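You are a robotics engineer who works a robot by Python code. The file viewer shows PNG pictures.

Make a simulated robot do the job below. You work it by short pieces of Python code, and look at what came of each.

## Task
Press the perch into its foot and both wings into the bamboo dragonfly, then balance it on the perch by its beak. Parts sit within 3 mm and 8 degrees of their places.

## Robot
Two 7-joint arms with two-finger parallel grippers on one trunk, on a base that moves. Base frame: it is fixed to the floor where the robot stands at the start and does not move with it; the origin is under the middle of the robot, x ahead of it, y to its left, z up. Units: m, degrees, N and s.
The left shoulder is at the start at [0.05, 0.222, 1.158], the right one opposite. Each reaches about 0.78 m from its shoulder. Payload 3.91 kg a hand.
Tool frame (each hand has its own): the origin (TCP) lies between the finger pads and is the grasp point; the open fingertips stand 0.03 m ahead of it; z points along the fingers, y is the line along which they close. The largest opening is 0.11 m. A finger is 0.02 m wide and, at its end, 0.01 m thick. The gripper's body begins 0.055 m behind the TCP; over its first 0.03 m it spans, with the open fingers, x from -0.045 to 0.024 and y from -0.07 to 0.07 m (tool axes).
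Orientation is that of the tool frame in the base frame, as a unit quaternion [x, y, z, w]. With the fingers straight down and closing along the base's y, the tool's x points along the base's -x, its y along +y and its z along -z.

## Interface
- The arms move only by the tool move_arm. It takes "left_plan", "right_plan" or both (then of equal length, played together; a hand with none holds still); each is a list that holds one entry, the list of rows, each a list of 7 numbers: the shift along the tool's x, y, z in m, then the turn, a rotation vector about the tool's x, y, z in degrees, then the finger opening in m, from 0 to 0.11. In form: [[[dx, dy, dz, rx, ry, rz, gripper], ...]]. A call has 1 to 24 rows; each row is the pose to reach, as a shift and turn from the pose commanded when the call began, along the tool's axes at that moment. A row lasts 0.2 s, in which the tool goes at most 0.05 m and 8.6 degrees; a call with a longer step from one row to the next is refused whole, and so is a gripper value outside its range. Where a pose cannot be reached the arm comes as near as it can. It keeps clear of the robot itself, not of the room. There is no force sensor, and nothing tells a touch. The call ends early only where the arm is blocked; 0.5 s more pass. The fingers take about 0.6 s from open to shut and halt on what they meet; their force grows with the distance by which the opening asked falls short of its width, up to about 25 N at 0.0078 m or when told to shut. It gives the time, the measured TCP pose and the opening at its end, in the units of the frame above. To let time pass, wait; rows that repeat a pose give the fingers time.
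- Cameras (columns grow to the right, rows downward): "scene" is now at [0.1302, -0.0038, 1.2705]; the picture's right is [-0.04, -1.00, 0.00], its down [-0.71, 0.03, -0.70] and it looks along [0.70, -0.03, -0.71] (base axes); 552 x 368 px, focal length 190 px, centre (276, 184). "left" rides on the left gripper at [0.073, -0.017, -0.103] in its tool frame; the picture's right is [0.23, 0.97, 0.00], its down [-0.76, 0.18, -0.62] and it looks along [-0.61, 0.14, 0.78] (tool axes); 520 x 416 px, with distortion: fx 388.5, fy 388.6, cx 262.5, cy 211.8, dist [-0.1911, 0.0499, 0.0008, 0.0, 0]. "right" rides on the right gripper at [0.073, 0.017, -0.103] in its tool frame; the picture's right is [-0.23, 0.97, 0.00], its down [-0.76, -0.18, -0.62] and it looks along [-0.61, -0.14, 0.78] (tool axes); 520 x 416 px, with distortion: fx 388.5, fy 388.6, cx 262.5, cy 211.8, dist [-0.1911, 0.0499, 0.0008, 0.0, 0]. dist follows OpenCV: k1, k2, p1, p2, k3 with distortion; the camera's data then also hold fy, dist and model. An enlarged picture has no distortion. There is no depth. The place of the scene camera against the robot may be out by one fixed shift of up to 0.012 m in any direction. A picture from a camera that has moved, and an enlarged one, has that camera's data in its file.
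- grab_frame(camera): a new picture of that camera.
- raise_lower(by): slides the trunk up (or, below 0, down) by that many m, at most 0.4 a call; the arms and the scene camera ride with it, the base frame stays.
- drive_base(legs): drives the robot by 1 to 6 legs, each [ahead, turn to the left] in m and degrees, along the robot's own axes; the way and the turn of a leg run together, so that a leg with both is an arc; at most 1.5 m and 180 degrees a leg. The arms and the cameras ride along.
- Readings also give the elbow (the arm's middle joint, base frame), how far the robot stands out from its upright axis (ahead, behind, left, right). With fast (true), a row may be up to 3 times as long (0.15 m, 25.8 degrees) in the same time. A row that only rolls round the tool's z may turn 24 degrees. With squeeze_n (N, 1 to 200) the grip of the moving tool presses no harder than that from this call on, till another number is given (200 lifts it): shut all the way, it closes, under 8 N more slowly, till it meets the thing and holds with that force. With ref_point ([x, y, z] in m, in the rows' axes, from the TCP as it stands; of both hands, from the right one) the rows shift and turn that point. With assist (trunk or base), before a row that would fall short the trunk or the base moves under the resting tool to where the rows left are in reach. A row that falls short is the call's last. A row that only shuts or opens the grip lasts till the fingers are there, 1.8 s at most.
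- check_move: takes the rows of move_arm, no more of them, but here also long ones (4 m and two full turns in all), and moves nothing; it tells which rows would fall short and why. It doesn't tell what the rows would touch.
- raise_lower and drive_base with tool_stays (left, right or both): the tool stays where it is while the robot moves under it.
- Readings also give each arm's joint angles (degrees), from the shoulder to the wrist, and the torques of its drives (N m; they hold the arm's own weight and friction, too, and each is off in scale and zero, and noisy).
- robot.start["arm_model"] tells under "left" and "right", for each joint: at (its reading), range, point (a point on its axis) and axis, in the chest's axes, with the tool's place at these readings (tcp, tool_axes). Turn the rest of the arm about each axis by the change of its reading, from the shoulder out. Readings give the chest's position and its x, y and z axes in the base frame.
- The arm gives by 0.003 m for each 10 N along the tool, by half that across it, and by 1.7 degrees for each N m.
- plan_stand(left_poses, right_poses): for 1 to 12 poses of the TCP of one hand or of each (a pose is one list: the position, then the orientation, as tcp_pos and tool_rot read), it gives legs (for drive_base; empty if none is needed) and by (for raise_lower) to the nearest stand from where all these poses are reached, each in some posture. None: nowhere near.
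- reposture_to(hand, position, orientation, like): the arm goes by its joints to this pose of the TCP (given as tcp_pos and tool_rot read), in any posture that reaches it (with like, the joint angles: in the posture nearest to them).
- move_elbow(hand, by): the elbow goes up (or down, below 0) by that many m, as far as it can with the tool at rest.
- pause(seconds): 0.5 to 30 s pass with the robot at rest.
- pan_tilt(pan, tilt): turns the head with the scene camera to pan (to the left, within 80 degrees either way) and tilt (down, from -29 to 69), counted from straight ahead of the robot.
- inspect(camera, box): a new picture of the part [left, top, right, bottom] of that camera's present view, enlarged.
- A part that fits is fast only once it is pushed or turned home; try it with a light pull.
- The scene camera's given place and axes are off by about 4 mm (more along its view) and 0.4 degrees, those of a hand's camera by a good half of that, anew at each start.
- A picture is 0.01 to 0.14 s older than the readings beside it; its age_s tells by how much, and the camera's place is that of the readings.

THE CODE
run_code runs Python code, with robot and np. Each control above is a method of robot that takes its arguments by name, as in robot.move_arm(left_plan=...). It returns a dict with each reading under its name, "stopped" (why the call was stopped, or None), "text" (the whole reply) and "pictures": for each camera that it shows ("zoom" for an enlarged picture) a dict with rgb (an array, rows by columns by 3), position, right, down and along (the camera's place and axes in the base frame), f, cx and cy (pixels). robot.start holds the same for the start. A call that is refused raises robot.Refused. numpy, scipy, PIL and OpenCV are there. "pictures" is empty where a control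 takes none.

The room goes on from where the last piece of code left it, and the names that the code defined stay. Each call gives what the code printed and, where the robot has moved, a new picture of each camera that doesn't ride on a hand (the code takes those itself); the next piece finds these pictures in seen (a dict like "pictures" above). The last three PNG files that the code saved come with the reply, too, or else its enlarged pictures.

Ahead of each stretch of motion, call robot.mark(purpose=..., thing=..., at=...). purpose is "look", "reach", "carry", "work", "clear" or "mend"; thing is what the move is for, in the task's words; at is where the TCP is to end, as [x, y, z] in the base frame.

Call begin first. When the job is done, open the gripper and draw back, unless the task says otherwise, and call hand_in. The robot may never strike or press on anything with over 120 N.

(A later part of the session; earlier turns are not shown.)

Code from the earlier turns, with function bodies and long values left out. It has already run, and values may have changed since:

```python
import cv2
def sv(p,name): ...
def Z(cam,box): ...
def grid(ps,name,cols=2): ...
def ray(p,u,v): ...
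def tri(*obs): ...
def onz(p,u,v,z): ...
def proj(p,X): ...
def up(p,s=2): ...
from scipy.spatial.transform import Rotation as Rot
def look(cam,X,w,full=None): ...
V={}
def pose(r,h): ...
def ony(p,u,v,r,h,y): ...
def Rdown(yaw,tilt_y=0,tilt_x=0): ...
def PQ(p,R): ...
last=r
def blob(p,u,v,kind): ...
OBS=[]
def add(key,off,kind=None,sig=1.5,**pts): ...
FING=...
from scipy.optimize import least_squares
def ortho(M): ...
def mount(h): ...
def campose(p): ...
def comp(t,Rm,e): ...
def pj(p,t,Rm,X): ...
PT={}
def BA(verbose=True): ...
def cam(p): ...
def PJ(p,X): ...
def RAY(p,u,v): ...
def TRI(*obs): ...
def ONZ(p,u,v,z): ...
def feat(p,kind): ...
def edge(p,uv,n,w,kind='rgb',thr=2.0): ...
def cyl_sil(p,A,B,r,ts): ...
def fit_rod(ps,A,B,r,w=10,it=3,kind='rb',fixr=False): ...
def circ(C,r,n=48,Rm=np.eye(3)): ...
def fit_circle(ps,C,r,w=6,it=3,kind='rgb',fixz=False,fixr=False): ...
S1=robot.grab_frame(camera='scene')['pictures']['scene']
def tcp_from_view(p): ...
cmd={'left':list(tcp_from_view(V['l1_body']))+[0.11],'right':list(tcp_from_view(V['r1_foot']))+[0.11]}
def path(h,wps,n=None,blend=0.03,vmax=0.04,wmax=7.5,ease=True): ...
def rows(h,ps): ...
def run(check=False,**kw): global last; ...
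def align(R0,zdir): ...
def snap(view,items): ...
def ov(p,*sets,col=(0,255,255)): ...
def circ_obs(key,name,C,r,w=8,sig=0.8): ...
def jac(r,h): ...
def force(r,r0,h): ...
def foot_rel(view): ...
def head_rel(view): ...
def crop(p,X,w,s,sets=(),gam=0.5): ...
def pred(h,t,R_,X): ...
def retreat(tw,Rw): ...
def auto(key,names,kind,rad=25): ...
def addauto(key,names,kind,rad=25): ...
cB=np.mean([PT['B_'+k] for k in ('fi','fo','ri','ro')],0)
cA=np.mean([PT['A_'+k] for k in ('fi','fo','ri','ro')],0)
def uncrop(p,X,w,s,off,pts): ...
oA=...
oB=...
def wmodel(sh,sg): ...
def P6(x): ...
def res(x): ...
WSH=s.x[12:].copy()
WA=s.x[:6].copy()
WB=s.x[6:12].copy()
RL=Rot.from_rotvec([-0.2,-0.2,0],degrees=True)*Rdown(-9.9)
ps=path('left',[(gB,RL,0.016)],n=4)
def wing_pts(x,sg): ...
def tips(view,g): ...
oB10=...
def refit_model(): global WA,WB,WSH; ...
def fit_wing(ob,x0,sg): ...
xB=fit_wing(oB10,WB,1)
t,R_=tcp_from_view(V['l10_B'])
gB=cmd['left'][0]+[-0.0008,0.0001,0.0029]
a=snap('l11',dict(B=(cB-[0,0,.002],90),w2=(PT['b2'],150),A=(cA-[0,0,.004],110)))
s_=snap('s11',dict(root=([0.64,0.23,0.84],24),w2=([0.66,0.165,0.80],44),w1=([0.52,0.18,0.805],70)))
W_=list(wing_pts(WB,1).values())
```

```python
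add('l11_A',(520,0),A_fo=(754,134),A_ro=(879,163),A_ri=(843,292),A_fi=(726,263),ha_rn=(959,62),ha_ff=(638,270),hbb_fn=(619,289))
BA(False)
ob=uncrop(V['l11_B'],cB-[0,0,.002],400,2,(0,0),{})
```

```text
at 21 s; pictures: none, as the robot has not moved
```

```python
def seg_pts(p,A,B,n,w,kind='rgb',rng=(0.12,0.88),thr=1.5):
    ts=np.linspace(*rng,n); q=PJ(p,A+np.outer(ts,B-A)); d=q[-1]-q[0]; d/=np.linalg.norm(d); nn=np.array([-d[1],d[0]])
    e=[edge(p,z,nn,w,kind,thr) for z in q]; return np.array([z for z in e if z is not None]).reshape(-1,2)
def fit_model(M,x0,pobs,segs,w=(14,5,3),prior=None,quiet=False):
    """M: name->point; pobs (p,name,u,v,sig); segs (p,a,b,rng,kind)"""
    x=np.array(x0,float)
    for wi in w:
        t,R_=P6(x); es=[(p,a_,b_,seg_pts(p,t+R_.apply(M[a_]),t+R_.apply(M[b_]),10,wi,kind,rng)) for p,a_,b_,rng,kind in segs]
        def res(x):
            t,R_=P6(x); o=[(PJ(p,t+R_.apply(M[k]))-[u,v])/s for p,k,u,v,s in pobs]
            for p,a_,b_,e in es:
                if len(e):
                    q=PJ(p,t+R_.apply([M[a_],M[b_]])); d=q[1]-q[0]; d/=np.linalg.norm(d); o.append((e-q[0])@np.array([-d[1],d[0]])/1.5)
            if prior is not None: o.append((x-np.array(x0))/prior)
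            return np.concatenate(o)
        s=least_squares(res,x,loss='cauchy',f_scale=1.5); x=s.x
    if not quiet: print('fit',x.round(2).tolist(),'n',len(s.fun),'rms',s.fun.std().round(2),'sd',np.sqrt(np.diag(np.linalg.pinv(s.jac.T@s.jac))).round(2).tolist())
    return x
def spots(key,x,sg,rad=40):
    W_=wing_pts(x,sg); return [(V[key],k,q[0],q[1],0.7) for k,q in auto(key,{k:W_[k] for k in ('s1','s2','s3')},'spot',rad).items()]
def intool(x,view):
    t,R_=tcp_from_view(V[view+'_full']); tt,RR=P6(x); return R_.inv().apply(tt-t),R_.inv()*RR
def fromtool(ih,t,R_): return np.r_[(t+R_.apply(ih[0]))*1e3,(R_*ih[1]).as_euler('xyz',degrees=True)]
def show_ih(ih): print('in tool',(ih[0]*1e3).round(2),(Rdown(0)*ih[1]).as_euler('xyz',degrees=True).round(2))
MB=wmodel(WSH,1); MA=wmodel(WSH,-1)
p=V['l11_B']
segB=lambda p:[(p,'fi_b','ri_b',(0.2,0.9),'rgb'),(p,'ri_b','ri_t',(0.1,0.7),'rgb'),(p,'fo_t','ro_t',(0.4,0.9),'rgb')]
xB=fit_model(MB,WB,spots('l11_w2',WB,1)+spots('s11_w2',WB,1),segB(p))
ihB=intool(xB,'l11'); show_ih(ihB)
t,R_=tcp_from_view(p); print('tcp-cmd',(t-cmd['left'][0])*1e3,(R_*cmd['left'][1].inv()).as_rotvec(degrees=True))
S1['view']='s1'; print('sheet bl',ONZ(S1,247.5,191,0.78))
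for k in ('hn','hf','th_ff','th_fn','th_rf','th_rn','c_fn','cb_fn','pt2'): print(k,(PT[k]*1e3).round(1))
grid([crop(p,cB-[0,0,.002],400,2,[list(wing_pts(xB,1).values())],gam=0.6)],'a.png',1)
```

```text
fit [643.34, 227.78, 830.73, -0.7, 0.98, -9.19] n 42 rms 0.48 sd [0.13, 0.04, 0.24, 0.5, 0.46, 0.23]
in tool [ 0.32 -0.16 37.1 ] [-0.41  1.17  0.75]
tcp-cmd [ 0.04960183  0.88883333 -1.87148082] [-0.1112311   0.06004395 -0.03805415]
sheet bl [0.72462937 0.07123938 0.78      ]
hn [560.2 -26.2 831.5]
hf [571.4 -28.1 831.2]
th_ff [574.3 -38.5 831.2]
th_fn [554.3 -35.4 830.6]
th_rf [577.7 -18.1 831.3]
th_rn [557.5 -14.7 831.2]
c_fn [545.7 -61.  819.4]
cb_fn [545.  -60.8 779.5]
pt2 [ 502.2 -250.4  924.6]
at 21 s; pictures: a.png
```

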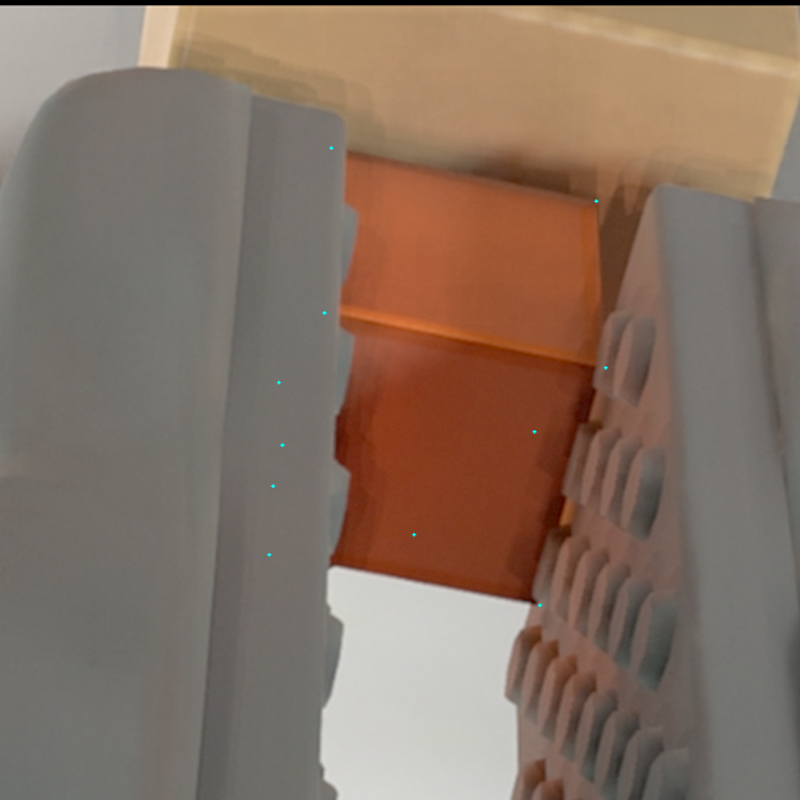

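```python
g0=cmd['left'][0].copy(); d=PT['hf']+[0,0,0.0165]-xB[:3]*1e-3
ps=path('left',[(g0+[0,0,0.036],RL,0),(g0+[-0.035,-0.07,0.04],RL,0),(g0+d+[0,0,0.018],RL,0),(g0+d,RL,0)],n=15,blend=0.03)
print(np.array([p[0]-g0 for p in ps]).round(4))
ck=robot.check_move(left_plan=rows('left',ps))['text']; print(ck)
if ck.startswith('every'):
    robot.mark(purpose="carry",thing="far wing",at=list(map(float,g0+d)))
    run(left=ps)
    hf=PT['hf']; hn=PT['hn']; mid=(hf+hn)/2
    def snap3(n,w,sg):
        x=fromtool(w,cmd['left'][0]+[0,0.0009,-0.0019],cmd['left'][1]); W_=wing_pts(x,sg)
        a=snap('l%d'%n,dict(body=(mid+[0,0,.004],110),w=(W_['s2'],150),tail=(PT['t3'],200)))
        s_=snap('s%d'%n,dict(body=(mid+[0,0,.004],26),w=(W_['s2'],50),tail=(PT['t4'],50)))
        b_=snap('r%d'%n,dict(body=(mid+[0,0,.004],46),w=(W_['s2'],80),wide=(mid,90)))
        return a,s_,b_
    a,s_,b_=snap3(12,ihB,1)
    grid([up(a[1],1.5),up(b_[1],1.5),up(s_[1],1.5),a[0]],'a.png')
    grid([a[2],s_[2],b_[2],a[3],s_[3],b_[3]],'b.png',3)
```

```text
[[ 0.      0.      0.0039]
 [ 0.      0.      0.015 ]
 [-0.0025 -0.005   0.0304]
 [-0.0117 -0.0234  0.0372]
 [-0.0232 -0.0465  0.0386]
 [-0.0339 -0.0729  0.0394]
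 [-0.0414 -0.1022  0.0391]
 [-0.0474 -0.1323  0.0383]
 [-0.0533 -0.162   0.0375]
 [-0.0589 -0.19    0.0367]
 [-0.0639 -0.2153  0.036 ]
 [-0.0682 -0.2369  0.0351]
 [-0.0714 -0.2529  0.0308]
 [-0.072  -0.2559  0.0209]
 [-0.072  -0.2559  0.0169]]
every row is in reach
left rows 15 cmd [571.6 -28.7 886.6] meas-cmd mm [-0.7  0.6  1. ] deg [ 0.07 -0.02  0.03] grip 0.0093 q [84.0, 8.3, -97.8, 84.6, 84.6, -80.6, 67.4] tau [10.87, 0.25, 6.07, 0.58, -0.16, 0.12, 0.02]
t 24.7 stopped None chest [0.1415, -0.0003, 1.1589]
at 25 s; pictures: scene, a.png, b.png
```

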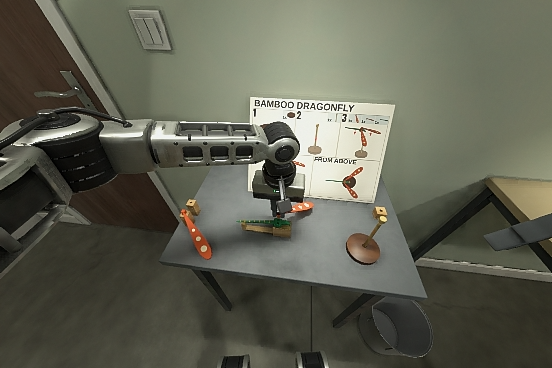

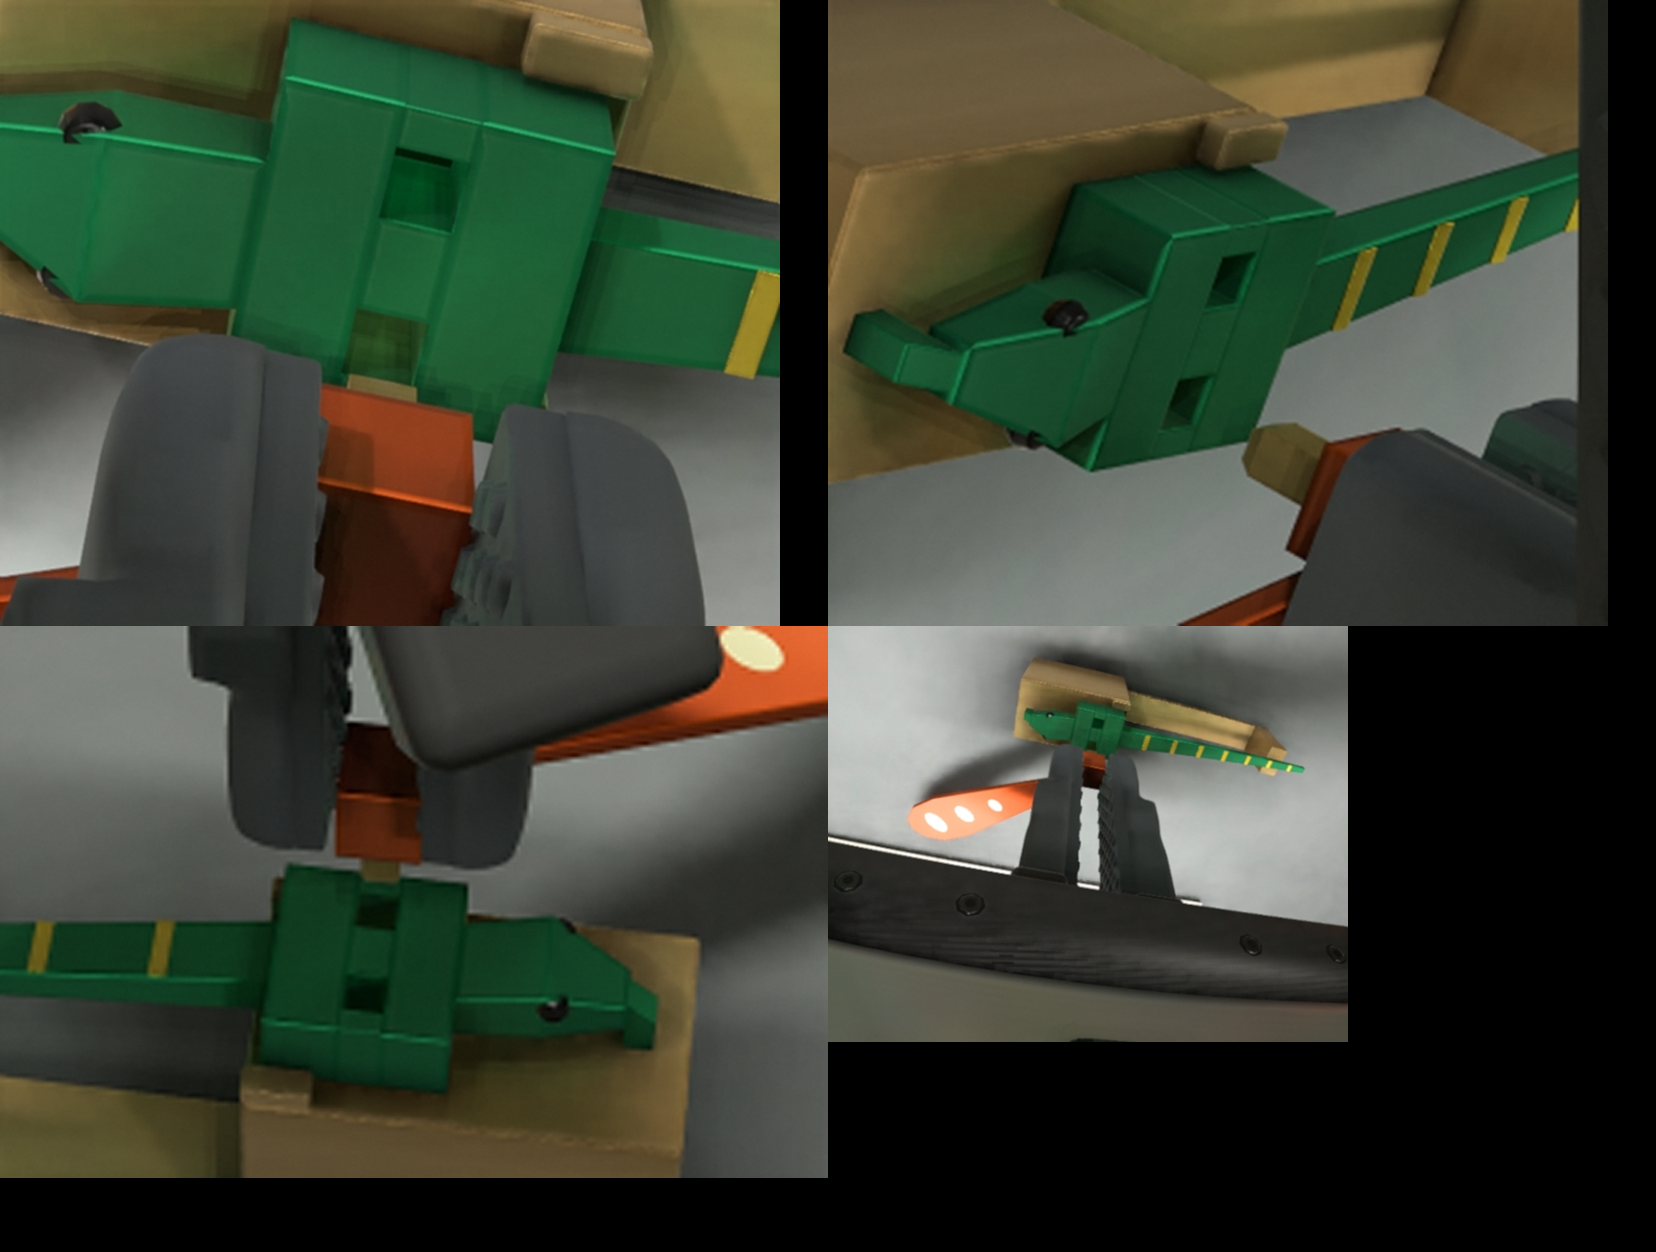

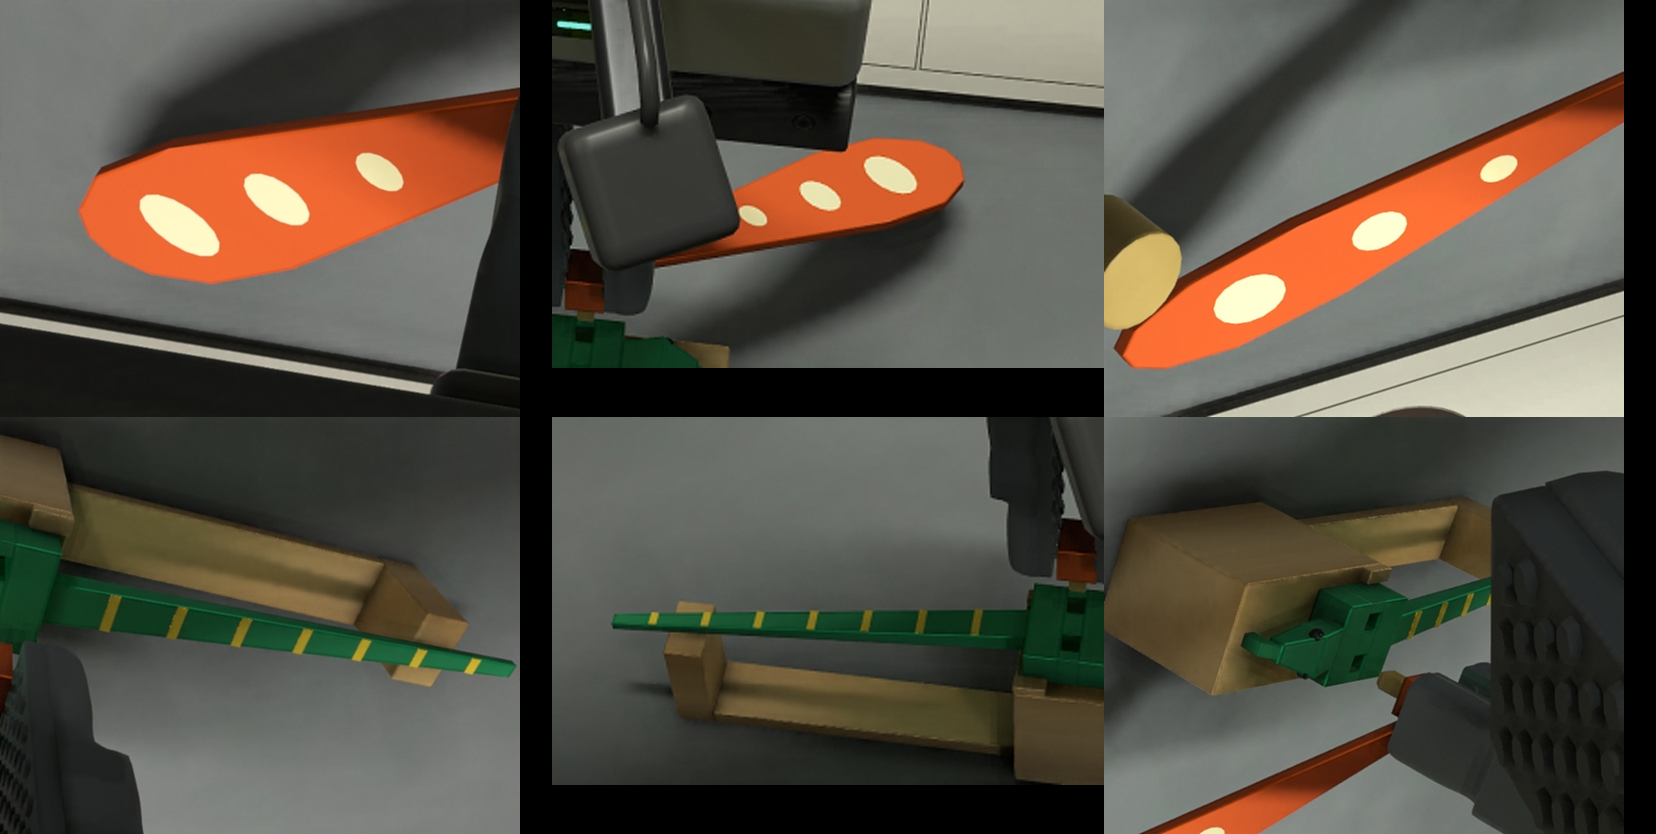

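```python
def add15(key,off,sig=1.2,**pts):
    for n,(u,v) in pts.items(): OBS.append((key.split('_')[0],V[key],n,(u-off[0]+.5)/1.5-.5,(v-off[1]+.5)/1.5-.5,sig))
add15('l12_body',(0,0),th_fn=(286,77),th_rn=(614,153),hn=(420.5,190))
add15('r12_body',(828,0),hn=(1231,279.5),hf=(1188,402),th_fn=(1172,238),th_rn=(1336,212),th_ff=(1089,471),c_fn=(863,168))
add15('s12_body',(0,626),th_rf=(287,864),th_ff=(467,883),th_fn=(451,1042),th_rn=(262,1019),hn=(366,993),hf=(377,912),c_ff=(700,938))
def auto(key,names,kind,rad=25):
    p=V[key]; im=p['rgb'].astype(int); r_,g,b_=im[...,0],im[...,1],im[...,2]
    m=((r_>60)&(b_<0.40*g)&(g>0.8*r_)&(g<1.45*r_)) if kind=='stripe' else ((g>120)&(g>0.72*r_)&(b_<0.9*g))
    n,lab,stt,cen=cv2.connectedComponentsWithStats(m.astype(np.uint8)); H,W=m.shape
    ok=[k for k in range(1,n) if 25<stt[k,4]<9000 and stt[k,0]>1 and stt[k,1]>1 and stt[k,0]+stt[k,2]<W-1 and stt[k,1]+stt[k,3]<H-1]; got={}
    for nm in names:
        q=PJ(p,PT[nm] if isinstance(names,(list,tuple)) else names[nm])
        if not ok: break
        k=min(ok,key=lambda k:np.hypot(*(cen[k]-q)))
        if np.hypot(*(cen[k]-q))<rad: got[nm]=cen[k]
    return got
TS=['t%d'%i for i in range(1,8)]
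addauto('l12_tail',TS,'stripe',18); addauto('s12_tail',TS,'stripe',18); addauto('r12_body',TS[:3],'stripe',20)
BA()
x0=fromtool(ihB,*tcp_from_view(V['l12_full']))
sp=spots('l12_w',x0,1)+spots('s12_w',x0,1)+spots('r12_w',x0,1)
xB=fit_model(MB,x0,sp,segB(V['l12_body'])[:2]+[(V['s12_body'],'fi_b','ri_b',(0.1,0.9),'rgb'),(V['r12_body'],'fi_b','fo_b',(0.1,0.9),'rgb'),(V['r12_body'],'fi_b','ri_b',(0.2,0.6),'rgb')])
ihB2=intool(xB,'l12'); show_ih(ihB2)
hf=PT['hf']; hn=PT['hn']; print(hf*1e3,hn*1e3,'cube-socket',xB[:3]-hf*1e3)
def peg(x,s=.0021,L=.007):
    t,R_=P6(x); return t+R_.apply([[a_*s,b_*s,-z] for a_ in (-1,1) for b_ in (-1,1) for z in (0,L)])
def sock(c_,s=.0024): return c_+Rot.from_euler('z',-9.8,degrees=True).apply([[a_*s,b_*s,0] for a_ in (-1,1) for b_ in (-1,1)])
def views3(n,x,sg,c_,w=(260,200,140)):
    return [crop(V['%s%d_body'%(k,n)],c_,ww,550/ww,[list(wing_pts(x,sg).values()),peg(x),np.r_[sock(hf),sock(hn)]],gam=0.6) for k,ww in zip('lrs',w)]
grid(views3(12,xB,1,hf+[0,0,.007],(260,220,160)),'a.png',3)
```

```text
l12_tail {'t1': [1.5, -4.3], 't2': [1.3, -4.5], 't3': [0.8, -4.5], 't4': [0.3, -4.7], 't5': [-0.4, -4.6], 't6': [-0.7, -4.7], 't7': [-1.4, -4.5]}
s12_tail {'t1': [0.3, 1.5], 't2': [0.2, 1.4], 't3': [0.2, 1.5], 't4': [0.2, 1.8], 't5': [0.2, 1.5], 't6': [0.3, 1.5], 't7': [0.0, 1.8]}
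r12_body {'t1': [11.6, -4.2], 't2': [11.8, -4.4], 't3': [11.7, -3.9]}
rms 0.48245240441328485 fing [ 0.7  0.1  0.6  0.5 -1.  -0.4 -0.5  0.1 -0.6  0.  -0.1  0.3 -0.1  0.1
  0.2 -0.   0.3 -0.1  0.2 -0.4]
[('l0', 'A_fo', [-2.8, -0.6])]
s [ 4.6  -3.29  5.22 -0.07 -0.08 -0.19]
l [ 0.3   1.69 -2.2   0.11 -0.18 -0.08]
r [-0.69 -2.13  0.8   0.21 -0.14  0.13]
l0 [ 0.11 -0.12  0.45  0.1   0.01  0.04]
l1 [ 0.25 -0.6  -0.96  0.1  -0.   -0.03]
r0 [ 0.2  -0.03  0.05  0.02 -0.    0.02]
r1 [ 0.47 -0.54 -0.22  0.16  0.07 -0.06]
s0 [-0.02 -0.16  0.16  0.01 -0.   -0.02]
s1 [ 0.12  0.59 -1.24 -0.13 -0.02 -0.01]
r2 [ 0.57  0.22  0.16 -0.02  0.1   0.03]
s2 [-0.08 -0.01 -0.08  0.02  0.    0.02]
r3 [ 0.08 -0.1   0.1   0.01  0.01  0.  ]
r4 [-0.19  0.03  0.02 -0.01 -0.03 -0.01]
s4 [-0.01 -0.05  0.02  0.02 -0.   -0.01]
r8 [-0.2   0.1   0.05 -0.03 -0.05  0.05]
s8 [-0.03 -0.13  0.25  0.01 -0.   -0.01]
l8 [-0.15  0.7  -0.21 -0.13 -0.03 -0.04]
l9 [ 0.39  0.33 -0.07 -0.03 -0.03  0.01]
s9 [ 0.1  -0.12  0.07  0.    0.01 -0.01]
l10 [-0.33 -0.51  0.17  0.02 -0.01 -0.01]
s10 [ 0.02 -0.01  0.02  0.01  0.01 -0.  ]
l11 [-0.26 -0.03  0.36  0.01 -0.05 -0.01]
s11 [ 0.01 -0.03  0.02  0.01  0.01  0.  ]
l12 [-0.47  0.68 -0.73 -0.07  0.02  0.02]
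r12 [-0.51 -0.08  0.05 -0.03 -0.08  0.01]
s12 [-0.07 -0.03  0.39  0.02 -0.    0.02]
fit [570.9, -28.42, 848.3, -0.14, 0.12, -9.48] n 68 rms 0.34 sd [0.06, 0.05, 0.08, 0.66, 0.65, 0.32]
in tool [ 0.01 -0.09 37.8 ] [0.03 0.48 0.41]
[571.13081468 -27.98547297 831.19680015] [560.26701387 -26.15876303 831.23951488] cube-socket [-0.23137728 -0.43646319 17.10337779]
at 25 s; pictures: a.png
```

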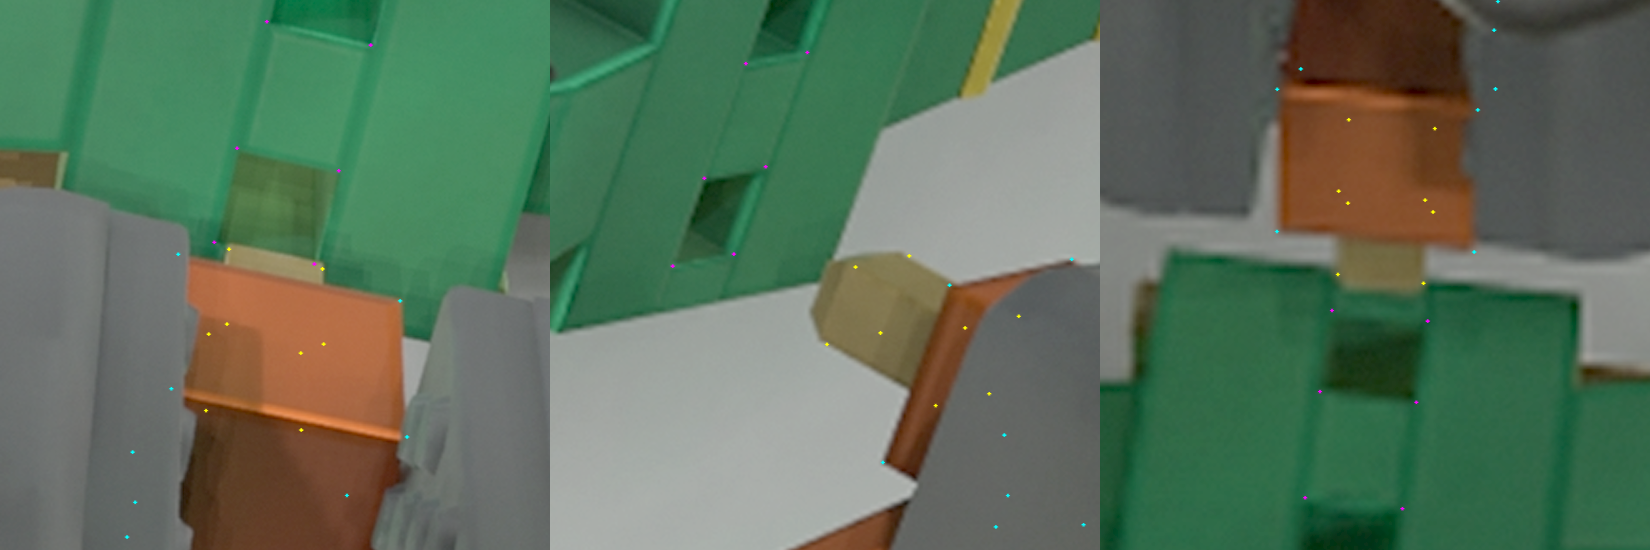

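```python
refL=last
g1=cmd['left'][0]+[0.00025,0.00045,0]
robot.mark(purpose="work",thing="far wing into the dragonfly",at=list(map(float,g1+[0,0,-0.021])))
r=run(left=[(g1+[0,0,z],RL,0) for z in (-0.003,-0.006,-0.009,-0.0115,-0.013)]); print('F',force(r,refL,'left'))
def measure(n,ih,sg,segs,body=True):
    a,s_,b_=snap3(n,ih,sg)
    if body:
        addauto('l%d_tail'%n,TS,'stripe',18); addauto('s%d_tail'%n,TS,'stripe',18); addauto('r%d_body'%n,TS[:3],'stripe',20)
    return a,s_,b_
a,s_,b_=snap3(13,ihB2,1)
grid([up(a[1],1.5),up(b_[1],1.5),up(s_[1],1.5),a[0]],'a.png')
```

```text
left rows 5 cmd [571.8 -28.2 873.6] meas-cmd mm [-0.5  1.1 -0. ] deg [ 0.07 -0.02  0.03] grip 0.0093 q [82.7, 8.2, -98.5, 83.9, 83.5, -79.5, 67.0] tau [10.39, -0.5, 5.54, -0.13, -0.15, 0.13, -0.03]
t 26.0 stopped None chest [0.1415, -0.0003, 1.1589]
F [-1.5  2.   2.9]
at 26 s; pictures: scene, a.png
```

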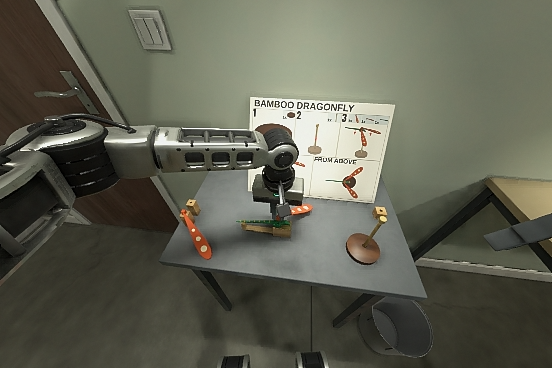

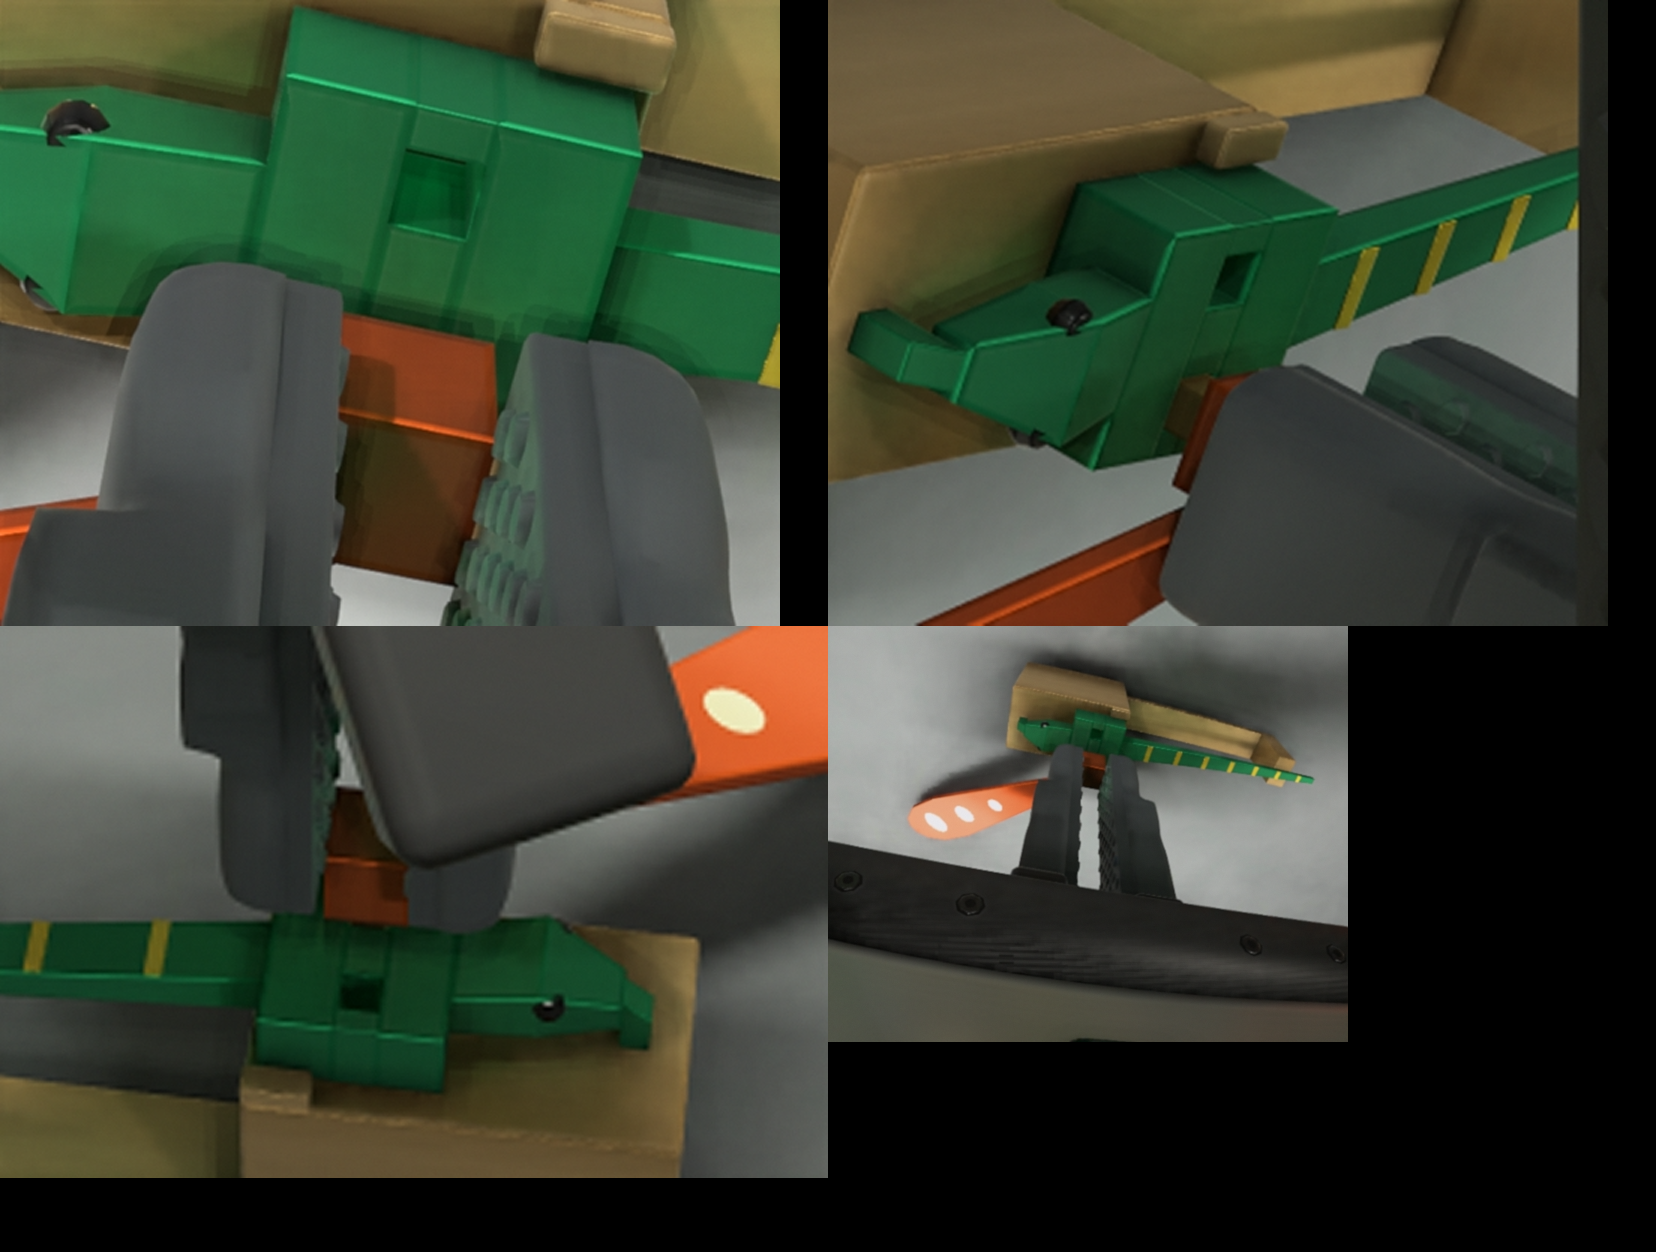

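```python
g2=cmd['left'][0].copy()
r=run(left=[(g2+[0,0,z],RL,0) for z in (-0.002,-0.004,-0.006,-0.0078,-0.009)]); print('F',force(r,refL,'left'))
a,s_,b_=snap3(14,ihB2,1)
grid([up(a[1],1.5),up(b_[1],1.5),up(s_[1],1.5),a[0]],'a.png')
```

```text
left rows 5 cmd [571.8 -28.2 864.6] meas-cmd mm [-0.1 -0.5  5.8] deg [-0.06 -0.12  0.14] grip 0.0093 q [82.2, 7.9, -98.7, 83.3, 83.0, -79.2, 66.9] tau [6.79, -0.03, 3.24, -0.74, -0.39, 0.73, -0.07]
t 27.3 stopped None chest [0.1405, -0.0001, 1.1588]
F [-3.6  3.6 13.4]
at 27 s; pictures: scene, a.png
```

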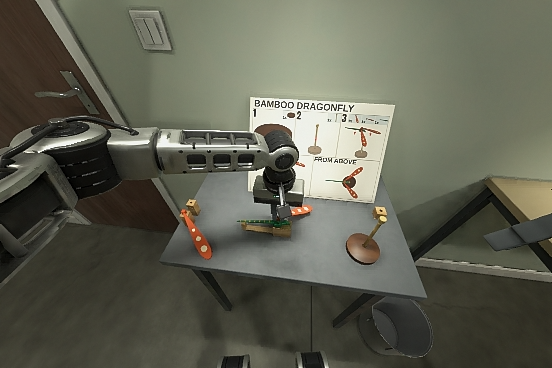

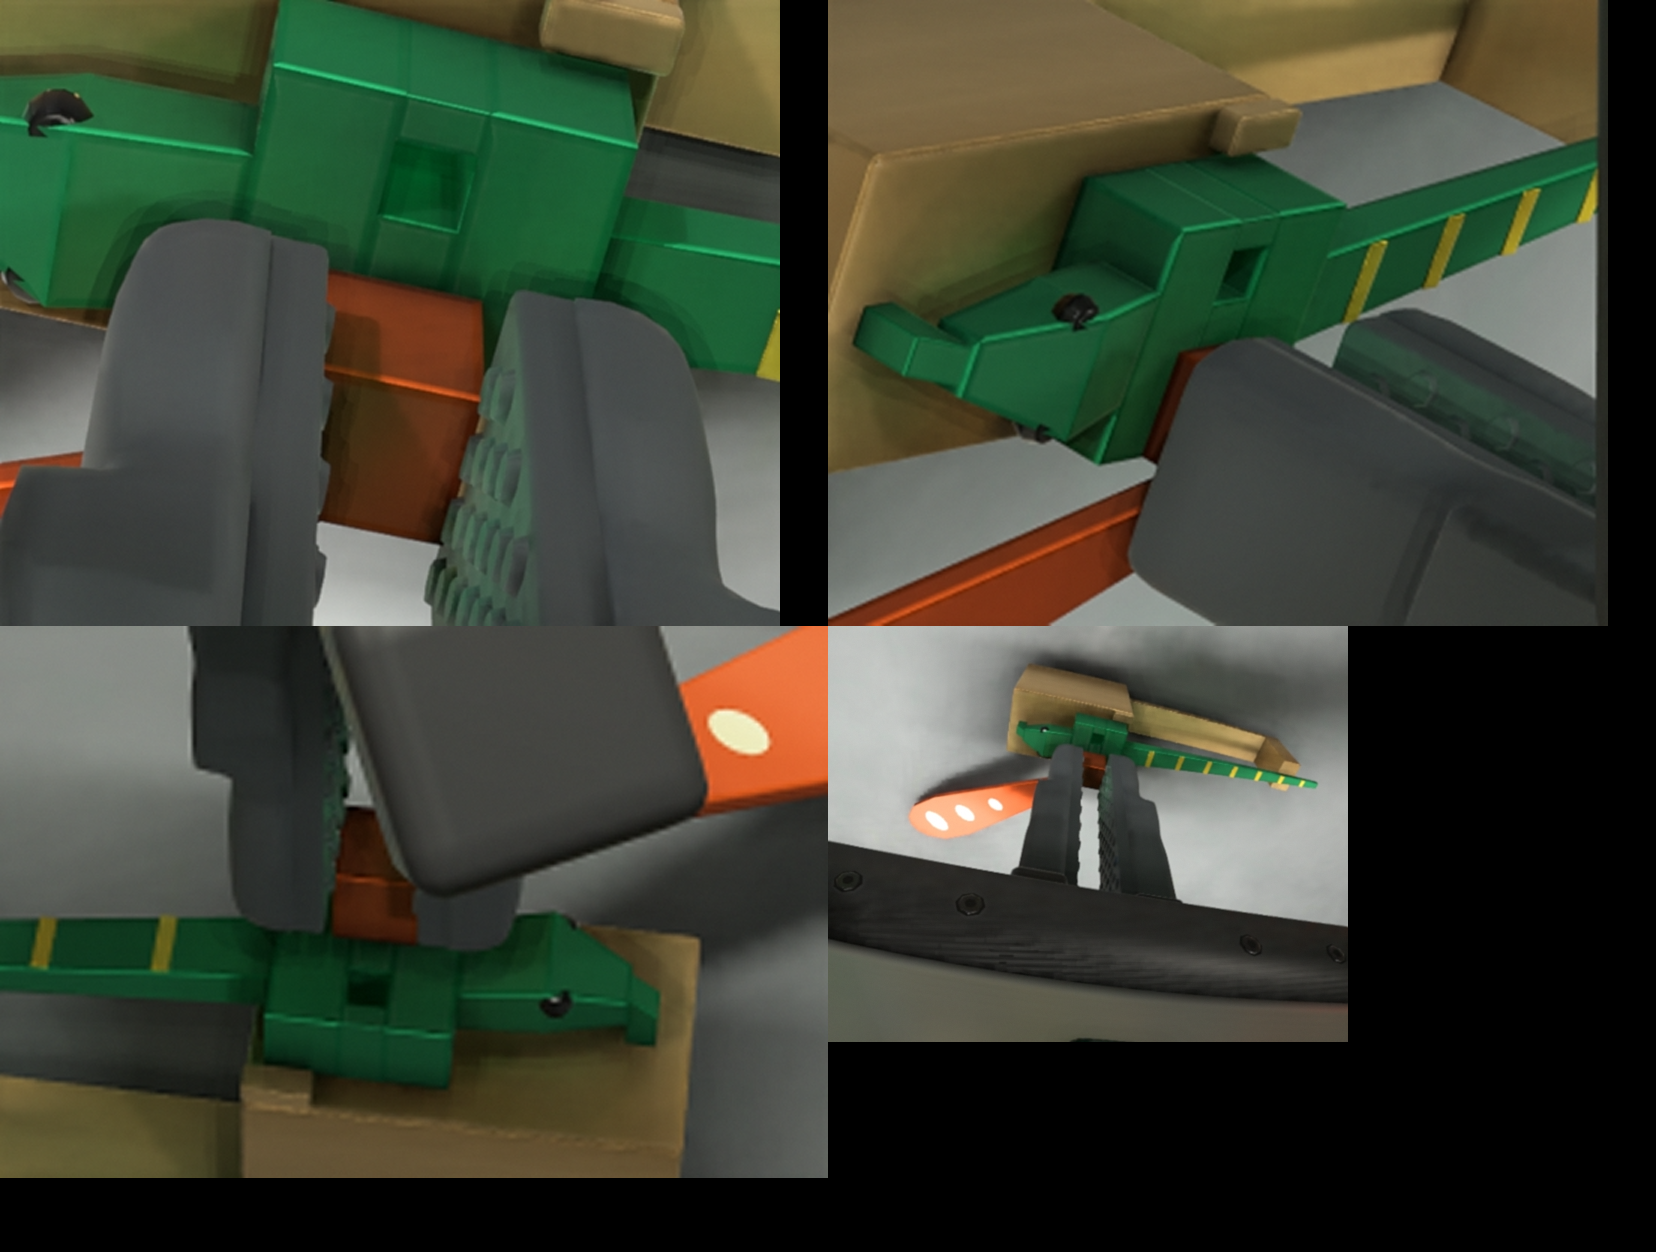

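```python
g3=cmd['left'][0].copy()
robot.mark(purpose="work",thing="far wing: light pull",at=list(map(float,g3+[0,0,0.0088])))
r=run(left=[(g3+[0,0,z],RL,0) for z in (0.0035,0.0065,0.0088)]); print('F',force(r,refL,'left'))
a,s_,b_=snap3(15,ihB2,1)
grid([up(a[1],1.5),up(b_[1],1.5),up(s_[1],1.5),s_[3]],'a.png')
```

```text
left rows 3 cmd [571.8 -28.2 873.4] meas-cmd mm [ 0.6 -0.1  0.5] deg [-0.06 -0.12  0.03] grip 0.0093 q [83.7, 8.0, -99.4, 83.9, 84.6, -78.8, 67.2] tau [10.55, -0.88, 5.72, -0.18, 0.03, -0.11, -0.02]
t 28.3 stopped None chest [0.1413, -0.0001, 1.1565]
F [-1.1  2.1  2.2]
at 28 s; pictures: scene, a.png
```

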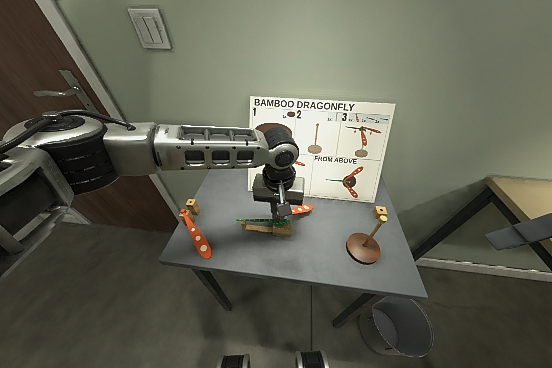

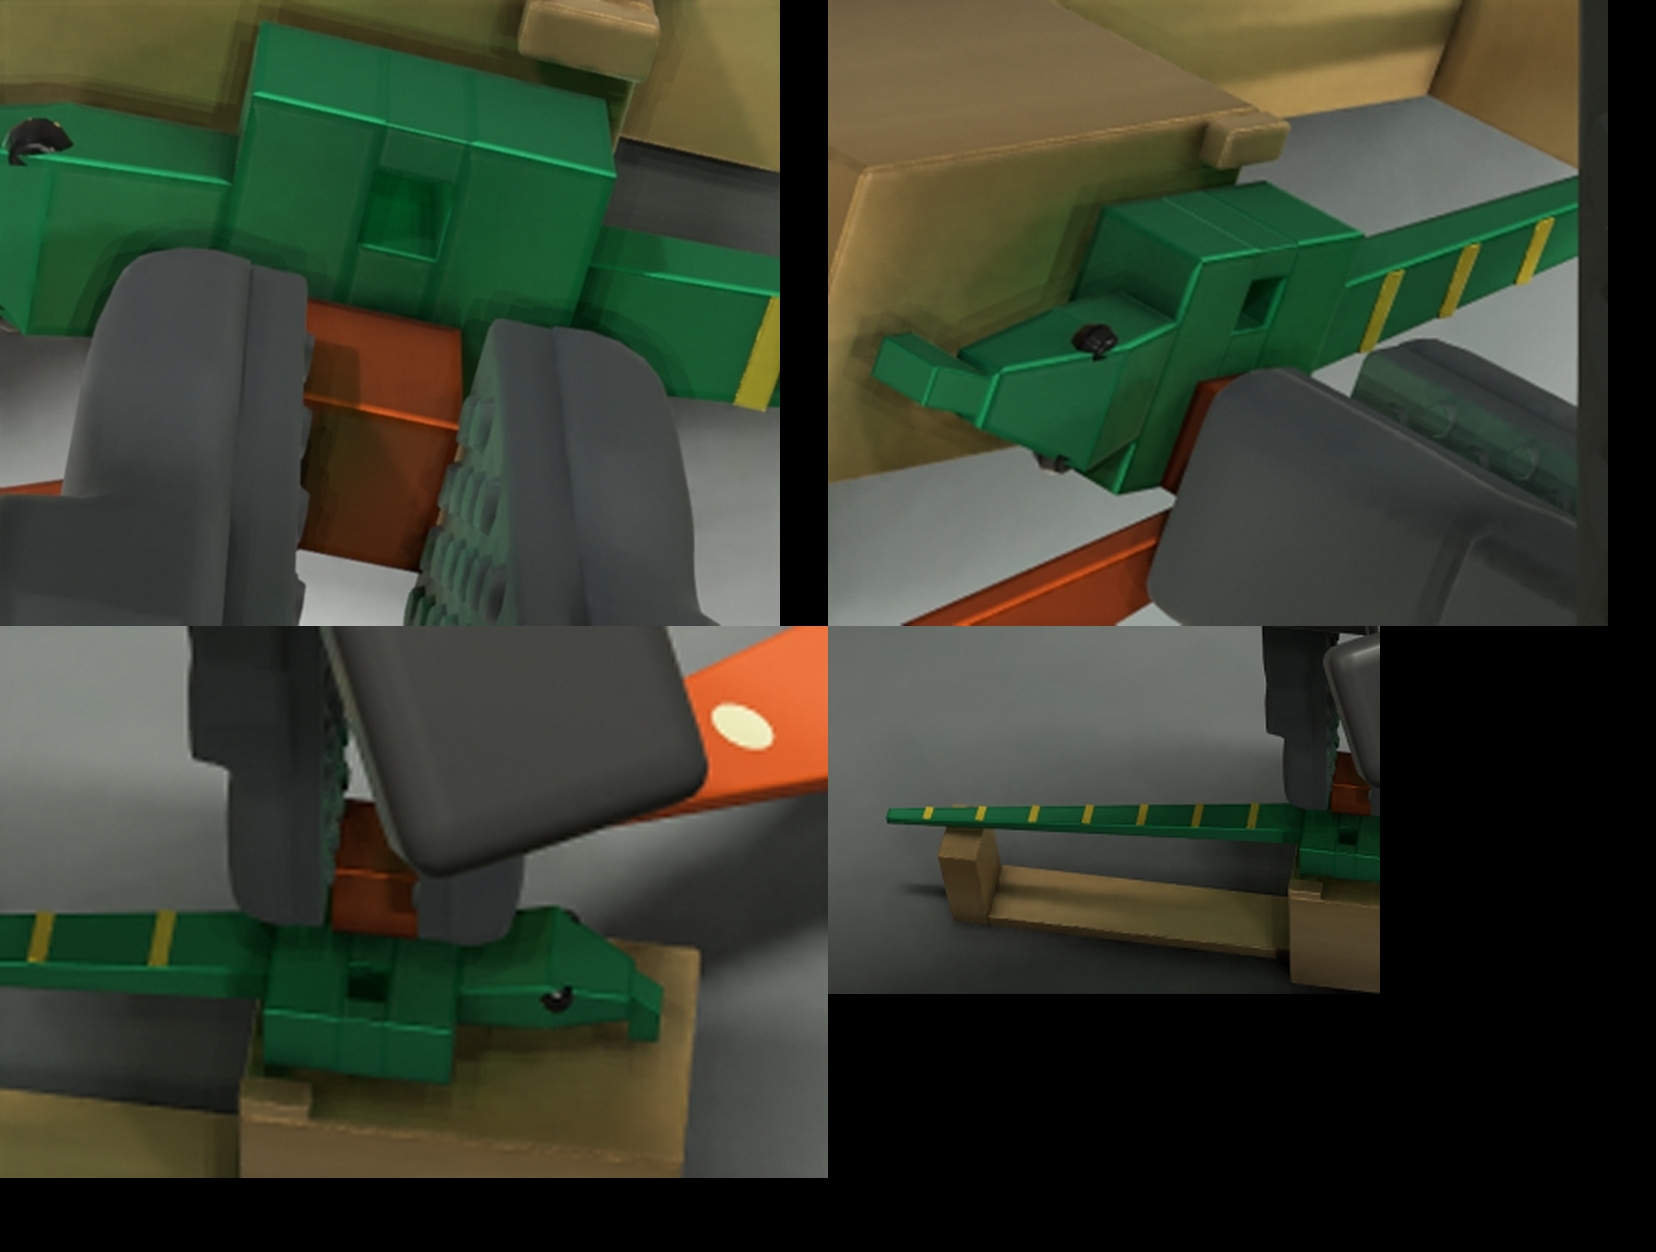

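```python
refit_model(); MB=wmodel(WSH,1); MA=wmodel(WSH,-1)
g4=cmd['left'][0].copy(); dn=g4+[-0.0008,0,-0.0034]
robot.mark(purpose="clear",thing="far wing",at=list(map(float,dn+[0,0,0.03])))
run(left=[(g4+[-0.0008,0,-0.0015],RL,0),(dn,RL,0),(dn,RL,0.018)])
a,s_,b_=snap3(16,ihB2,1)
grid([up(a[1],1.5),up(b_[1],1.5),up(s_[1],1.5),s_[2]],'a.png')
```

```text
A [603.85, 234.75, 829.88, -0.15, 0.14, -9.64] B [643.01, 228.02, 829.88, 0.06, 0.24, -9.95] shape [9.57, 9.56, 11.7, 7.22, 0.3, 8.66, 3.09, 7.21, 40.32, -39.58, -14.25, 57.69, -57.57, -25.01, 77.17, -77.72, -37.08] 0.79
left rows 3 cmd [571.  -28.2 870. ] meas-cmd mm [-1.   1.6  2. ] deg [-0.06 -0.12  0.03] grip 0.018 q [83.4, 8.3, -99.6, 84.4, 84.2, -78.6, 67.4] tau [10.29, 0.54, 5.9, 0.66, -0.01, -0.06, 0.01]
t 29.2 stopped None chest [0.1412, 0.0, 1.1567]
at 29 s; pictures: scene, a.png
```

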